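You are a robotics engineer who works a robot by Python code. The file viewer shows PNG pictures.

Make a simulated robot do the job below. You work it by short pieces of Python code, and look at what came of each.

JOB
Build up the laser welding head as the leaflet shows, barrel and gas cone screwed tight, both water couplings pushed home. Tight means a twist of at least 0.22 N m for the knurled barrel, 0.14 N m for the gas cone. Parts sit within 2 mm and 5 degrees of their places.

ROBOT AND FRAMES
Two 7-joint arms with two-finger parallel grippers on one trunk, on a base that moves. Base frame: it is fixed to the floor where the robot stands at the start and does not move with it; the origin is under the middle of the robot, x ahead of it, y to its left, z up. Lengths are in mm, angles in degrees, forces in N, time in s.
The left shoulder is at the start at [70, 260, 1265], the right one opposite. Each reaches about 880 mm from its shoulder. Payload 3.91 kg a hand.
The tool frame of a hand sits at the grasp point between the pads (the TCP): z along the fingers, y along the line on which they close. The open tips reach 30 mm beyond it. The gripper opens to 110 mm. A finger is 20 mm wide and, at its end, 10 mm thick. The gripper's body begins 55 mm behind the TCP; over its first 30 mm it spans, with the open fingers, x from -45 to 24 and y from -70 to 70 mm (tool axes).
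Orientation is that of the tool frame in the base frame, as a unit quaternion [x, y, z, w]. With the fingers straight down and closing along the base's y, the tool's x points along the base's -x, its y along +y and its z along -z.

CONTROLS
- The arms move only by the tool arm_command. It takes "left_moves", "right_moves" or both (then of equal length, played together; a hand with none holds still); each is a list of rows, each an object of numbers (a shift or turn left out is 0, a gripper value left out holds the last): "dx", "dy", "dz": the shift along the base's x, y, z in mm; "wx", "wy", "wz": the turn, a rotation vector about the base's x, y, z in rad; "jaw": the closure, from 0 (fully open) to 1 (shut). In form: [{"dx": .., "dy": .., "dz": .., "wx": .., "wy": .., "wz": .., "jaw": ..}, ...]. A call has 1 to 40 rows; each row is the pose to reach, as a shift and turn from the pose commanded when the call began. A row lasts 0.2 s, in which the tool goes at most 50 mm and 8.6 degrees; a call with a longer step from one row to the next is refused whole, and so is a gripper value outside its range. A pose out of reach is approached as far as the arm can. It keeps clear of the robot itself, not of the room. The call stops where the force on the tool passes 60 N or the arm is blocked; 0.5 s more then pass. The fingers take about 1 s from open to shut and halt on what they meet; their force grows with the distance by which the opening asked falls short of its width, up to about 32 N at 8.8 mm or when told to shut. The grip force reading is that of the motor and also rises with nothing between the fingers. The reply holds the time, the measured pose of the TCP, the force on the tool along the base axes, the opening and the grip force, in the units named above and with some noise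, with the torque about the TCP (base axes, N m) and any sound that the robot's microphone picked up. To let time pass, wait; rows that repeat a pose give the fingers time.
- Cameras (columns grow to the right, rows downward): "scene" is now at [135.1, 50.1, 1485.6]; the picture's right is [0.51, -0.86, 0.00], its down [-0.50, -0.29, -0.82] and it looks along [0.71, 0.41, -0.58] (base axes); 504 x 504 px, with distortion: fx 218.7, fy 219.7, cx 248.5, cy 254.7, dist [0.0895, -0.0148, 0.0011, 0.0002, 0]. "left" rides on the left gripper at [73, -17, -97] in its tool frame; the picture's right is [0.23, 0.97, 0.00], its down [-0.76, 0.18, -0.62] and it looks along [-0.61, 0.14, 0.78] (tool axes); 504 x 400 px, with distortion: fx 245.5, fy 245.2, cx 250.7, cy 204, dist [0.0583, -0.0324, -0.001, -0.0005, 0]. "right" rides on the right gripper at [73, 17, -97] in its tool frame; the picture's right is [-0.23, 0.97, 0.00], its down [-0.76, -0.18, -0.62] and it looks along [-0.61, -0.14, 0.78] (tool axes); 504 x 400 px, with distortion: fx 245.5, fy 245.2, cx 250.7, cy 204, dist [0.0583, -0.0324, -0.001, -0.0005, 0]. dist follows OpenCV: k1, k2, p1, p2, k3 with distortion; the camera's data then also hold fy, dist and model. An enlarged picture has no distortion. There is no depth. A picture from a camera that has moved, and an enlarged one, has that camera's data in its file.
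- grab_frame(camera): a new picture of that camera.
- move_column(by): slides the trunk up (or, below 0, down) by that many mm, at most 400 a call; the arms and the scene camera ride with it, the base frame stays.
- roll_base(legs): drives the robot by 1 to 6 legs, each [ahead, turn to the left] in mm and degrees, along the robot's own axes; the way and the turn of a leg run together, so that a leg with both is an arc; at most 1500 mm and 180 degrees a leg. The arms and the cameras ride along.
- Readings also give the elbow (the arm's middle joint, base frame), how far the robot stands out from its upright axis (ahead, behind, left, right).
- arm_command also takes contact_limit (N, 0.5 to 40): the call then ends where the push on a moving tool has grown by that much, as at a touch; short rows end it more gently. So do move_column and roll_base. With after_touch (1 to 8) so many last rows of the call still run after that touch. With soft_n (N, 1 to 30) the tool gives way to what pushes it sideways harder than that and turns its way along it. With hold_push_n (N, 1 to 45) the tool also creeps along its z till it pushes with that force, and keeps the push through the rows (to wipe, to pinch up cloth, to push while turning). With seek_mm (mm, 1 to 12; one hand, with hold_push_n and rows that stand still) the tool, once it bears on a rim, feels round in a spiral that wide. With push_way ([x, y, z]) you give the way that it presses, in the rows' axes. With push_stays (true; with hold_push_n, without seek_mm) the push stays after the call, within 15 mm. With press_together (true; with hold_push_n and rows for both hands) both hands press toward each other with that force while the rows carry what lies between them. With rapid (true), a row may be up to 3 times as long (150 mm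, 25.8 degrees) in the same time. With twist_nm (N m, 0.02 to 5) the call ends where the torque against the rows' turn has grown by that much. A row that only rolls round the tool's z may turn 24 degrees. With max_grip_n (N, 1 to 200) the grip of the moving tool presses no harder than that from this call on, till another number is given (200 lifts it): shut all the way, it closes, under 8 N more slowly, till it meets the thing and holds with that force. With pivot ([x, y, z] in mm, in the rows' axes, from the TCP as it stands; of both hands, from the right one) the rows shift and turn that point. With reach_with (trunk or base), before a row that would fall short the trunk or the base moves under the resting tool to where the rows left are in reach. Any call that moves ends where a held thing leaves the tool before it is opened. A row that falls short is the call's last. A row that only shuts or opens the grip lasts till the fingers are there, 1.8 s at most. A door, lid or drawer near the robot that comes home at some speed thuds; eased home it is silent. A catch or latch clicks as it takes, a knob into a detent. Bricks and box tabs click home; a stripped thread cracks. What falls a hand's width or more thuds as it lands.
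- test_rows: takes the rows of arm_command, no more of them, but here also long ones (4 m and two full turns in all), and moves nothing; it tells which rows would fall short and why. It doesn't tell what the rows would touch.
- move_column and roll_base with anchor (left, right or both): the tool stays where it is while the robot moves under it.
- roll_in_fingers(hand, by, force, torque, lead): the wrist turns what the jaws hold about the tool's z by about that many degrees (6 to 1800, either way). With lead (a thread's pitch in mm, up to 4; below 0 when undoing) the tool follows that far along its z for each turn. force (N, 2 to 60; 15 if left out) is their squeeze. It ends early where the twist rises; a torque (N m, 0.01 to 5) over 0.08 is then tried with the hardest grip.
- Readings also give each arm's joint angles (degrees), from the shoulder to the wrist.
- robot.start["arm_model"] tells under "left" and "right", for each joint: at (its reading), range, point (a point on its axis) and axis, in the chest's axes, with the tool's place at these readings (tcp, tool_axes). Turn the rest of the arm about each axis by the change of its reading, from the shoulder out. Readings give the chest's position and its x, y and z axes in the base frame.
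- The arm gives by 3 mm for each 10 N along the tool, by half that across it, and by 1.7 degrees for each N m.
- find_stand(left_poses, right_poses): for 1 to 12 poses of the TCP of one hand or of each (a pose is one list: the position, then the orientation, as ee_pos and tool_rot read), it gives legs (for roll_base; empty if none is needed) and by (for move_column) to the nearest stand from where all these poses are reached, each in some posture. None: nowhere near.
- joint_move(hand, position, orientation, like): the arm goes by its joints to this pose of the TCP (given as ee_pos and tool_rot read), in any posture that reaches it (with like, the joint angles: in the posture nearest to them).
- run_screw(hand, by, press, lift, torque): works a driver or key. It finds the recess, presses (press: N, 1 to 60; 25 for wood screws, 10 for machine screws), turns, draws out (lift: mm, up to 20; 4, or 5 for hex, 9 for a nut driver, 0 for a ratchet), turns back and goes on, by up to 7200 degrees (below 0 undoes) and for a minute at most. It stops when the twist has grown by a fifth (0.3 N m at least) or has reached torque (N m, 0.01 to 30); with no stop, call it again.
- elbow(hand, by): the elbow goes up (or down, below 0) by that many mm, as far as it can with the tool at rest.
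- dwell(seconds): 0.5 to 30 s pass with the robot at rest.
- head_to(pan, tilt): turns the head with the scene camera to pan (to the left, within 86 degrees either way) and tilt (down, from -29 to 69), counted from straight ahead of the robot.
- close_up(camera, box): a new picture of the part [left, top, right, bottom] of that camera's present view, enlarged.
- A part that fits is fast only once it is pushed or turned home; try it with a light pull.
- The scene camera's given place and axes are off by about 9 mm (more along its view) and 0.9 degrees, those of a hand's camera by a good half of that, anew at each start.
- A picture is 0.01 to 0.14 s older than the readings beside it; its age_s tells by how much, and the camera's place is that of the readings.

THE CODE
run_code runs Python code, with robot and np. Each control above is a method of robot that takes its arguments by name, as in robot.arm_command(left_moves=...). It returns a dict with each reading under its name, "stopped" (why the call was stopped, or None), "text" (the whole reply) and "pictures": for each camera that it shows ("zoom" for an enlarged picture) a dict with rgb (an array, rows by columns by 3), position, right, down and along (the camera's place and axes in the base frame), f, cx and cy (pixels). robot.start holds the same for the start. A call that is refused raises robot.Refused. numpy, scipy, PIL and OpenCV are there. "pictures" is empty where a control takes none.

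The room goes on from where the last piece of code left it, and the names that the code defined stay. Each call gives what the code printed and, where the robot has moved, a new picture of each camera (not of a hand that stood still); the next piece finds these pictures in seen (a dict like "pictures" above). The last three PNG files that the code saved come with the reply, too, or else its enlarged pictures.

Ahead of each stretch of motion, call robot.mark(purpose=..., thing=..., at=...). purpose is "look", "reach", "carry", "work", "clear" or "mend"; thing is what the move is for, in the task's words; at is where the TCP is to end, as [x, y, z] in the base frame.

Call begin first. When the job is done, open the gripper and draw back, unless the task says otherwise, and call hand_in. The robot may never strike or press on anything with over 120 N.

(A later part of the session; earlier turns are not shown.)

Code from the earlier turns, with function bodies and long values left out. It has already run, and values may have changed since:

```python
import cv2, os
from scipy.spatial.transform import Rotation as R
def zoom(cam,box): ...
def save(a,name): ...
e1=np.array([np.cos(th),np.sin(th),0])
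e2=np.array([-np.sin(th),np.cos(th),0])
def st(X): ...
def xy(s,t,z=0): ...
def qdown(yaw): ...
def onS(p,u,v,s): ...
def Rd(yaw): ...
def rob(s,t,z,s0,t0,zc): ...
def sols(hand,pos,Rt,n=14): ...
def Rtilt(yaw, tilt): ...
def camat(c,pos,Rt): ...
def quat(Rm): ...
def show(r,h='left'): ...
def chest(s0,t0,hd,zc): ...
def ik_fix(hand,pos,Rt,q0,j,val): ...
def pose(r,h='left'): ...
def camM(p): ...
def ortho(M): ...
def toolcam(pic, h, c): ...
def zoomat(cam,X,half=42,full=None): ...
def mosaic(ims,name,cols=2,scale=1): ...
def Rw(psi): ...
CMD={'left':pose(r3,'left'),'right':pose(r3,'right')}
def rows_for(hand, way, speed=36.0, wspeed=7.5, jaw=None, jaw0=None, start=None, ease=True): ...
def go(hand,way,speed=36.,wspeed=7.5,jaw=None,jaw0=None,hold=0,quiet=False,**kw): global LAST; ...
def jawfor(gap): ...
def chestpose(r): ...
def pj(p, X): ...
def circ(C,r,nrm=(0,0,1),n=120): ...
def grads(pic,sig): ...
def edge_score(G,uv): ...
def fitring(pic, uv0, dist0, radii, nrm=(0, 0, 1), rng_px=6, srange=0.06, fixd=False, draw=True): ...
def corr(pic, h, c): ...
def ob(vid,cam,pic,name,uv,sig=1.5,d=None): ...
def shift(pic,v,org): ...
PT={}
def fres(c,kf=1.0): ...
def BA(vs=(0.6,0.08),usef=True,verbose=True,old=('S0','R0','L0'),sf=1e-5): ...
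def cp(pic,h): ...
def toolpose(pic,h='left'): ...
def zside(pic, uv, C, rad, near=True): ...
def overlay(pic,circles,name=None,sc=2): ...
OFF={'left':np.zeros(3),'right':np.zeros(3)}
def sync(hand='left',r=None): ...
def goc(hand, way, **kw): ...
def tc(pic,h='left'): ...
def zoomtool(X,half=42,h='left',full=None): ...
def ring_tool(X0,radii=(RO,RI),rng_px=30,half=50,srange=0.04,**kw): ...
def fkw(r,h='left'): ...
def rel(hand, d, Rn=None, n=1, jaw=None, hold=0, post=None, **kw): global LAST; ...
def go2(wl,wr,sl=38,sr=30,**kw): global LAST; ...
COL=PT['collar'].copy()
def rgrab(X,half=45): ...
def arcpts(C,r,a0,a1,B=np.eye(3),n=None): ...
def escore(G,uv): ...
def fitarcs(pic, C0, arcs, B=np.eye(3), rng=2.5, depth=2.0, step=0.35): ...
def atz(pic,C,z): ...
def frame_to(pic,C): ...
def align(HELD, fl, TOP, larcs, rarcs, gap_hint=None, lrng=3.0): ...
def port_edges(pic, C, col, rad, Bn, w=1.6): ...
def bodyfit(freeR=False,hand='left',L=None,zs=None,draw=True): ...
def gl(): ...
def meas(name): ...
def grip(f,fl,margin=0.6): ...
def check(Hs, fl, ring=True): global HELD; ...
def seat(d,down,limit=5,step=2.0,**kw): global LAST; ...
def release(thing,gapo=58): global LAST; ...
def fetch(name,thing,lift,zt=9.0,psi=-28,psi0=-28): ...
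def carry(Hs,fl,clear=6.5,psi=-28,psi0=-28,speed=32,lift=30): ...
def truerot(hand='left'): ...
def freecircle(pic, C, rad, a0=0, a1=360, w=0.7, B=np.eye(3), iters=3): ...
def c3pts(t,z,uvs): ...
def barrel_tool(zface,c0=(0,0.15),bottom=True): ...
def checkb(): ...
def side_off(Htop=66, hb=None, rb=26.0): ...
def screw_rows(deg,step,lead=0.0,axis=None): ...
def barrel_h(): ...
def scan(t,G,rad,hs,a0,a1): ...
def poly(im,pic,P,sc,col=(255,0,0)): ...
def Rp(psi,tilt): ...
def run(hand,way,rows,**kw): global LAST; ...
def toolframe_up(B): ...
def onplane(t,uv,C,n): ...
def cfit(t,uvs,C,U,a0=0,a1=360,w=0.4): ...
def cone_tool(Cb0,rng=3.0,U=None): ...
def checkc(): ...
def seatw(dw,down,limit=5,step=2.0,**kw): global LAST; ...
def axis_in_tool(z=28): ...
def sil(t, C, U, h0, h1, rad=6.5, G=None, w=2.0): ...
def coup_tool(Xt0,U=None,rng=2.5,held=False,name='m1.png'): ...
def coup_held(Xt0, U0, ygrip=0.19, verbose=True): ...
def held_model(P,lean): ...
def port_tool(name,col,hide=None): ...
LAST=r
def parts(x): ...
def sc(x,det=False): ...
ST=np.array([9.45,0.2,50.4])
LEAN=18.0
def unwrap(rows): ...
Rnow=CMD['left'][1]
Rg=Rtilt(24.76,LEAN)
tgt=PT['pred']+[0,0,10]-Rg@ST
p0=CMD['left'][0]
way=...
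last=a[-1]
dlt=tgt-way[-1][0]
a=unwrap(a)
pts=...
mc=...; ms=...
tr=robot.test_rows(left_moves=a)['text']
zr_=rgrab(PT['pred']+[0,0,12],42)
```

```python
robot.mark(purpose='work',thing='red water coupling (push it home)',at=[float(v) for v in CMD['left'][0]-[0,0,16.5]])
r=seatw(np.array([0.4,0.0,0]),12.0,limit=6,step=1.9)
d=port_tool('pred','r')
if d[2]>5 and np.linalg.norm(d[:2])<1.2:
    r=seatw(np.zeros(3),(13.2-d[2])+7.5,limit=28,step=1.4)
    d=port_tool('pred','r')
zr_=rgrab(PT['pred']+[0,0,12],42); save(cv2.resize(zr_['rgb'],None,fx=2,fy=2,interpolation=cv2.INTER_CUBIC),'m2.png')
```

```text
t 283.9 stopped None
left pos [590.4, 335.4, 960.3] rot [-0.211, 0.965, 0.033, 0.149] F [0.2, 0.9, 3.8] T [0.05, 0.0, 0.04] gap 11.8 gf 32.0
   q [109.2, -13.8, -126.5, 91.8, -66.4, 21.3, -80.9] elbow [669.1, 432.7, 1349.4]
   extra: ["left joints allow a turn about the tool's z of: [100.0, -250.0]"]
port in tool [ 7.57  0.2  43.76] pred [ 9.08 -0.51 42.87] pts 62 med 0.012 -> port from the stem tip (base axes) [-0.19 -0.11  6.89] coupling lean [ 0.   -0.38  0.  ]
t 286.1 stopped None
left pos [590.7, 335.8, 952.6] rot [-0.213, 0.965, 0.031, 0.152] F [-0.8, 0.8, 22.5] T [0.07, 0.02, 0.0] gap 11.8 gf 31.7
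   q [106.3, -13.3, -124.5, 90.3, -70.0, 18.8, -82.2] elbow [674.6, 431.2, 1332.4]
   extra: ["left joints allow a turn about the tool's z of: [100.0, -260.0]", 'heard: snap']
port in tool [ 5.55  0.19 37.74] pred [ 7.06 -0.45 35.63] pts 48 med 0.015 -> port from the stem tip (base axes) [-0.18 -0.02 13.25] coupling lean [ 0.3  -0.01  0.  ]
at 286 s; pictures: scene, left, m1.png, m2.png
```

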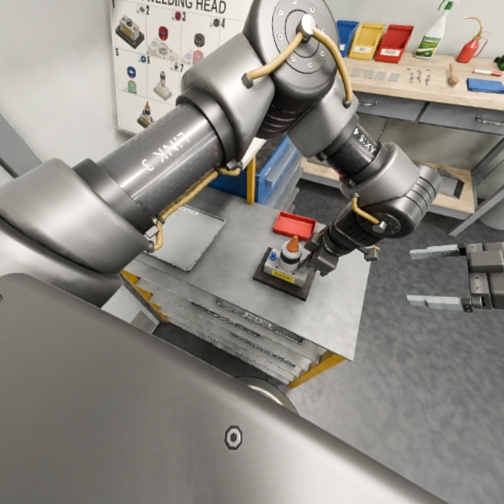

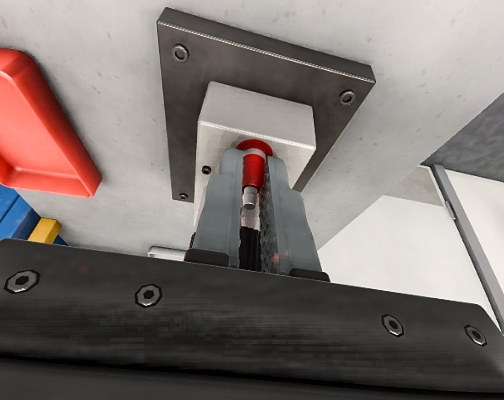

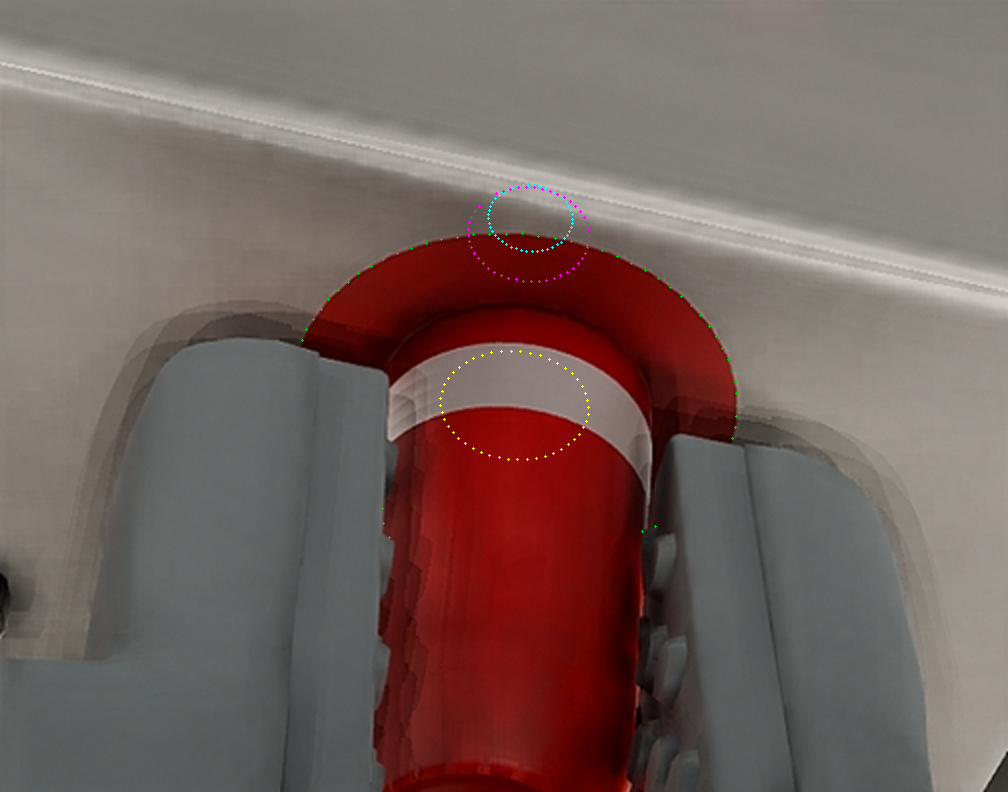

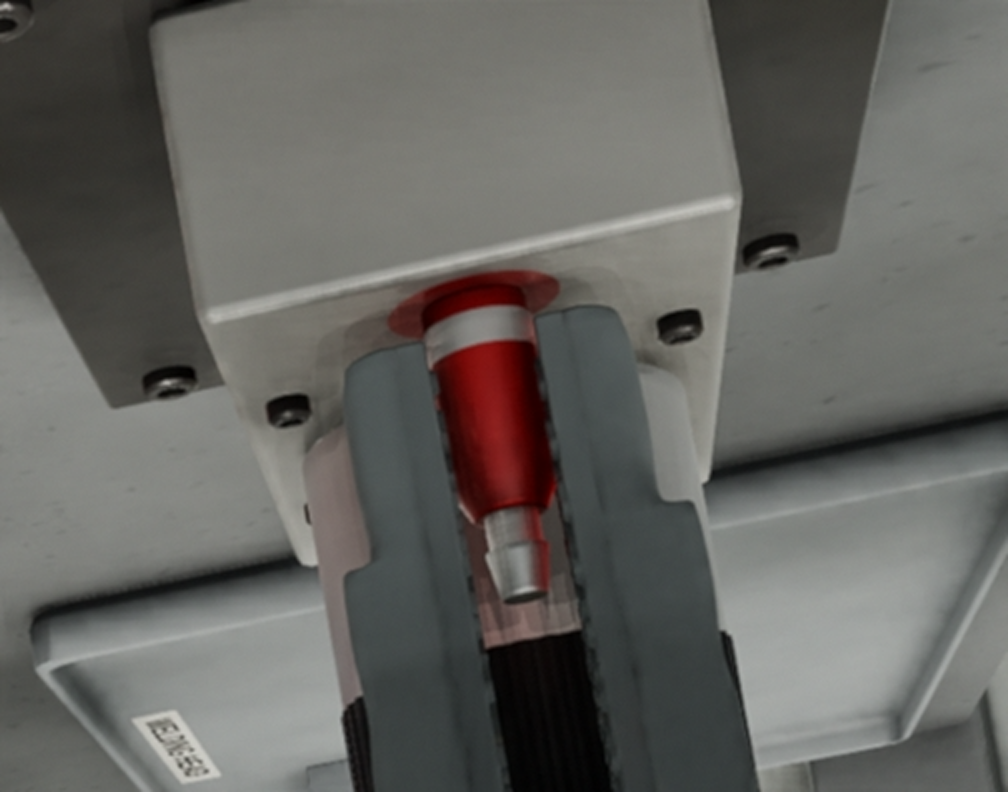

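```python
r=rel('left',[0,0,10.3],n=4,hold=2)
d=port_tool('pred','r')
```

```text
t 287.4 stopped None
left pos [590.9, 335.6, 952.7] rot [-0.212, 0.965, 0.033, 0.15] F [-1.4, 1.0, -3.3] T [0.04, 0.05, 0.0] gap 11.8 gf 32.0
   q [106.5, -13.1, -124.2, 90.7, -69.9, 19.0, -82.2] elbow [675.0, 429.7, 1334.1]
   extra: ["left joints allow a turn about the tool's z of: [100.0, -250.0]"]
   cam-TCP [591.57 336.52 953.28] moved [0.56 0.29 0.49] asked [ 0.   0.  10.3] tilt [0.04 0.39 0.  ]
port in tool [ 5.65  0.23 37.54] pred [ 7.37 -0.62 35.82] pts 48 med 0.012 -> port from the stem tip (base axes) [-0.25 -0.14 13.4 ] coupling lean [-0.04 -0.39  0.  ]
at 287 s; pictures: scene, m1.png
```

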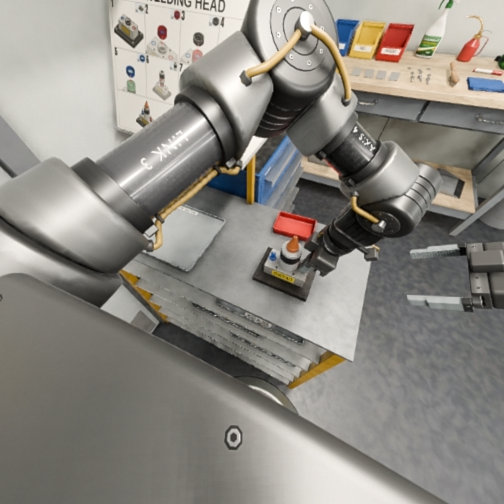

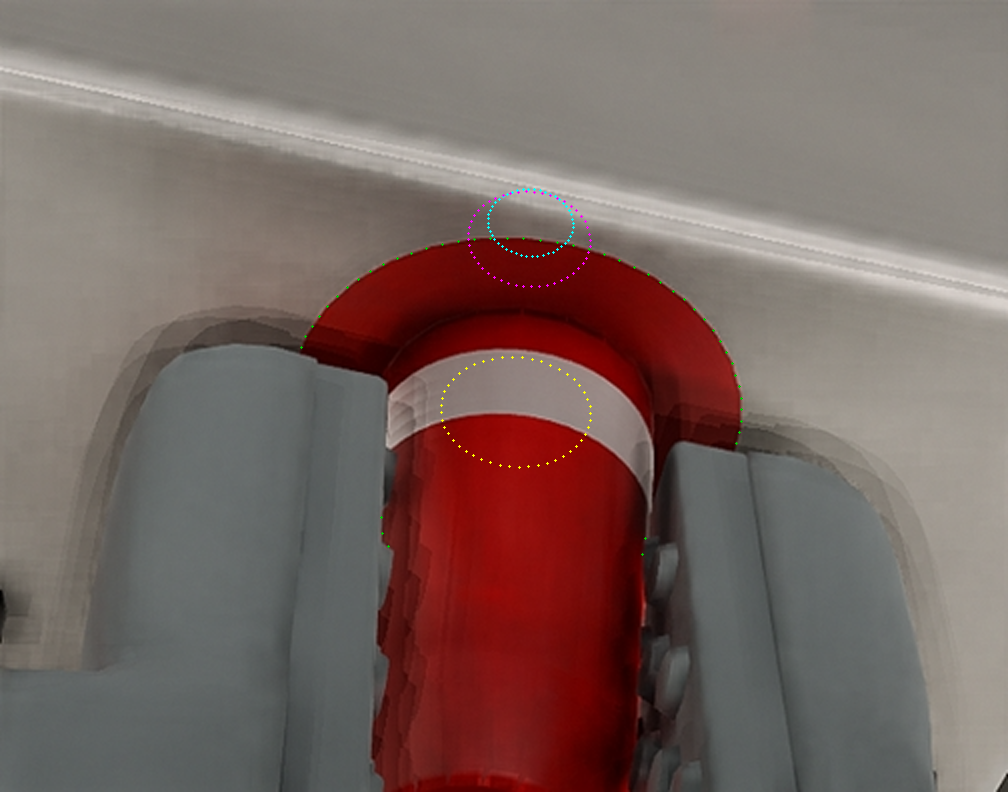

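```python
p0,R0=pose(LAST); CMD['left']=(p0,R0)
end=p0+e1*10+e2*40+[0,0,200]
robot.mark(purpose='clear',thing='red water coupling',at=[float(v) for v in end])
way=[(p0-e1*14+[0,0,26],R0),(p0-e1*24+[0,0,70],R0),(p0-e1*20+e2*10+[0,0,150],R0),(end,R0)]
a=[dict(jaw=jawfor(30))]+rows_for('left',way,30)
for i,w in enumerate(a):
    if i>=4: w['jaw']=float(np.interp(i,[3,len(a)-1],[jawfor(30),0.0]))
tr=robot.test_rows(left_moves=a)['text']; print(tr); assert 'every row is in reach' in tr
r=run('left',way,a)
g=robot.grab_frame(camera='scene')['pictures']['scene']; zf=zoomat('scene',[COL[0],COL[1],945],44,full=cp(g,'scene'))
zr_=rgrab(np.array([COL[0],COL[1],965]),66)
L=gl(); p,B=toolpose(L); zl_=zoomtool(B.T@(np.array([COL[0],COL[1],945])-p),70,full=L)
mosaic([zf,zr_,zl_],'m1.png',3)
save(cv2.resize(zf['rgb'],None,fx=2,fy=2,interpolation=cv2.INTER_CUBIC),'m2.png')
```

```text
every row is in reach
t 290.6 stopped None
left pos [581.8, 374.7, 1155.4] rot [-0.211, 0.965, 0.029, 0.15] F [-0.3, 0.9, 0.7] T [0.01, 0.01, 0.0] gap 109.7 gf 0.0
   q [135.0, -7.9, -115.8, 103.0, -69.5, 41.2, -80.3] elbow [668.2, 515.6, 1501.6]
   extra: ["left joints allow a turn about the tool's z of: [100.0, -250.0]"]
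   cam-TCP [ 583.43  376.44 1155.75] miss [0.58 0.4  3.05] tilt [-0.34 -0.17 -0.26] elbow [ 824.45  180.58 1501.6 ]
Traceback (most recent call last):
  File "code115", line 13, in <module>
    L=gl(); p,B=toolpose(L); zl_=zoomtool(B.T@(np.array([COL[0],COL[1],945])-p),70,full=L)
                                 ~~~~~~~~^^^^^^^^^^^^^^^^^^^^^^^^^^^^^^^^^^^^^^^^^^^^^^^^^
  File "code34", line 6, in zoomtool
    return zoom(h,[round(u-half),round(v-hv),round(u+half),round(v+hv)])
  File "code2", line 26, in zoom
    return robot.close_up(camera=cam,box=[int(b) for b in box])['pictures']['zoom']
           ~~~~~~~~~~~~~~^^^^^^^^^^^^^^^^^^^^^^^^^^^^^^^^^^^^^^
Refused: -9 is not a number from 0 to 400
at 291 s; pictures: scene, left, 606_zoom.png, 608_zoom.png
```

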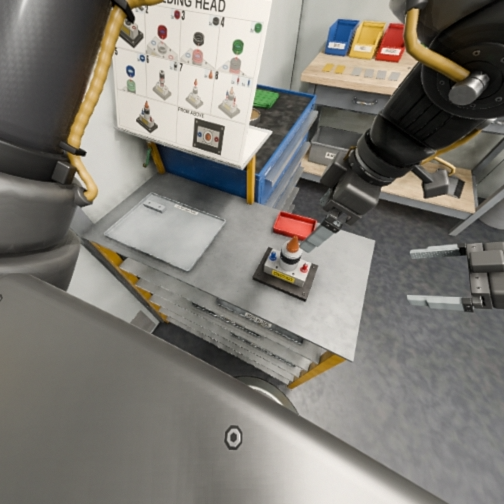

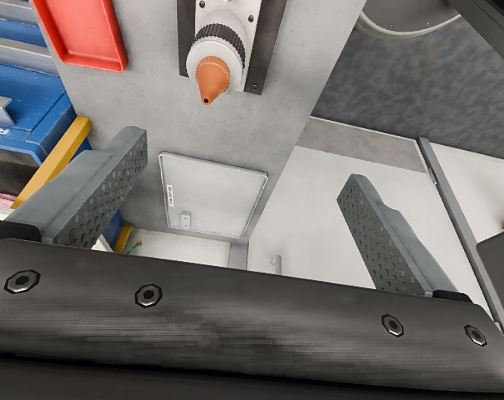

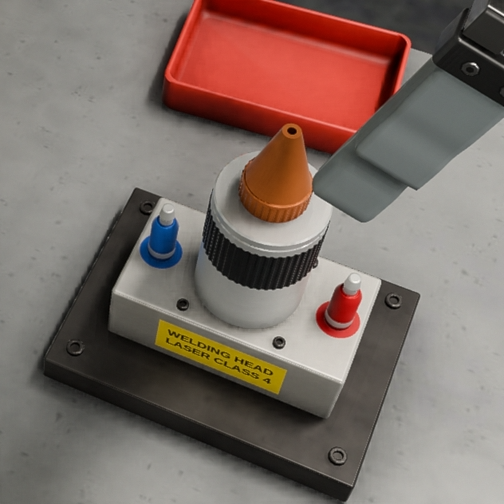

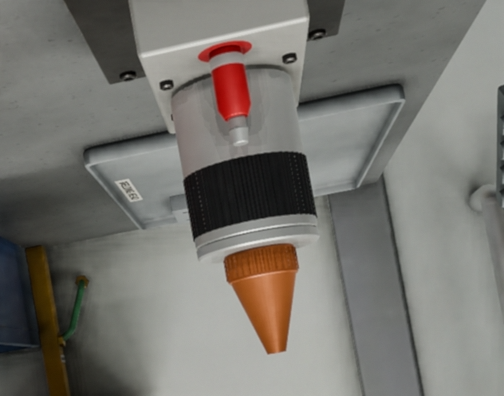

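```python
a1=zoom('scene',[108,0,208,100]); a2=zoom('scene',[112,60,192,140]); a3=zoom('scene',[180,70,265,165])
mosaic([a1,a2,a3,zf],'m1.png',2)
```

```text
at 291 s; pictures: m1.png
```

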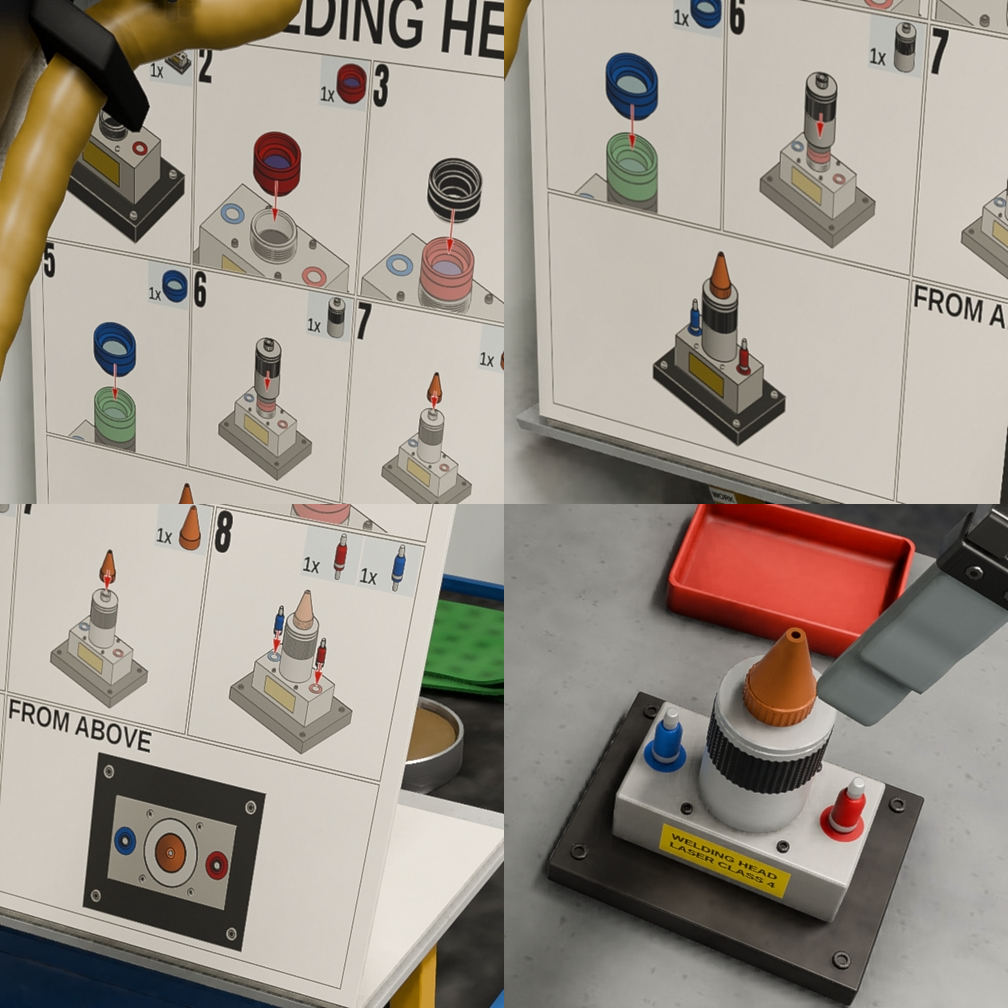

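Request:
hand_in()

```text
Handed in.
```

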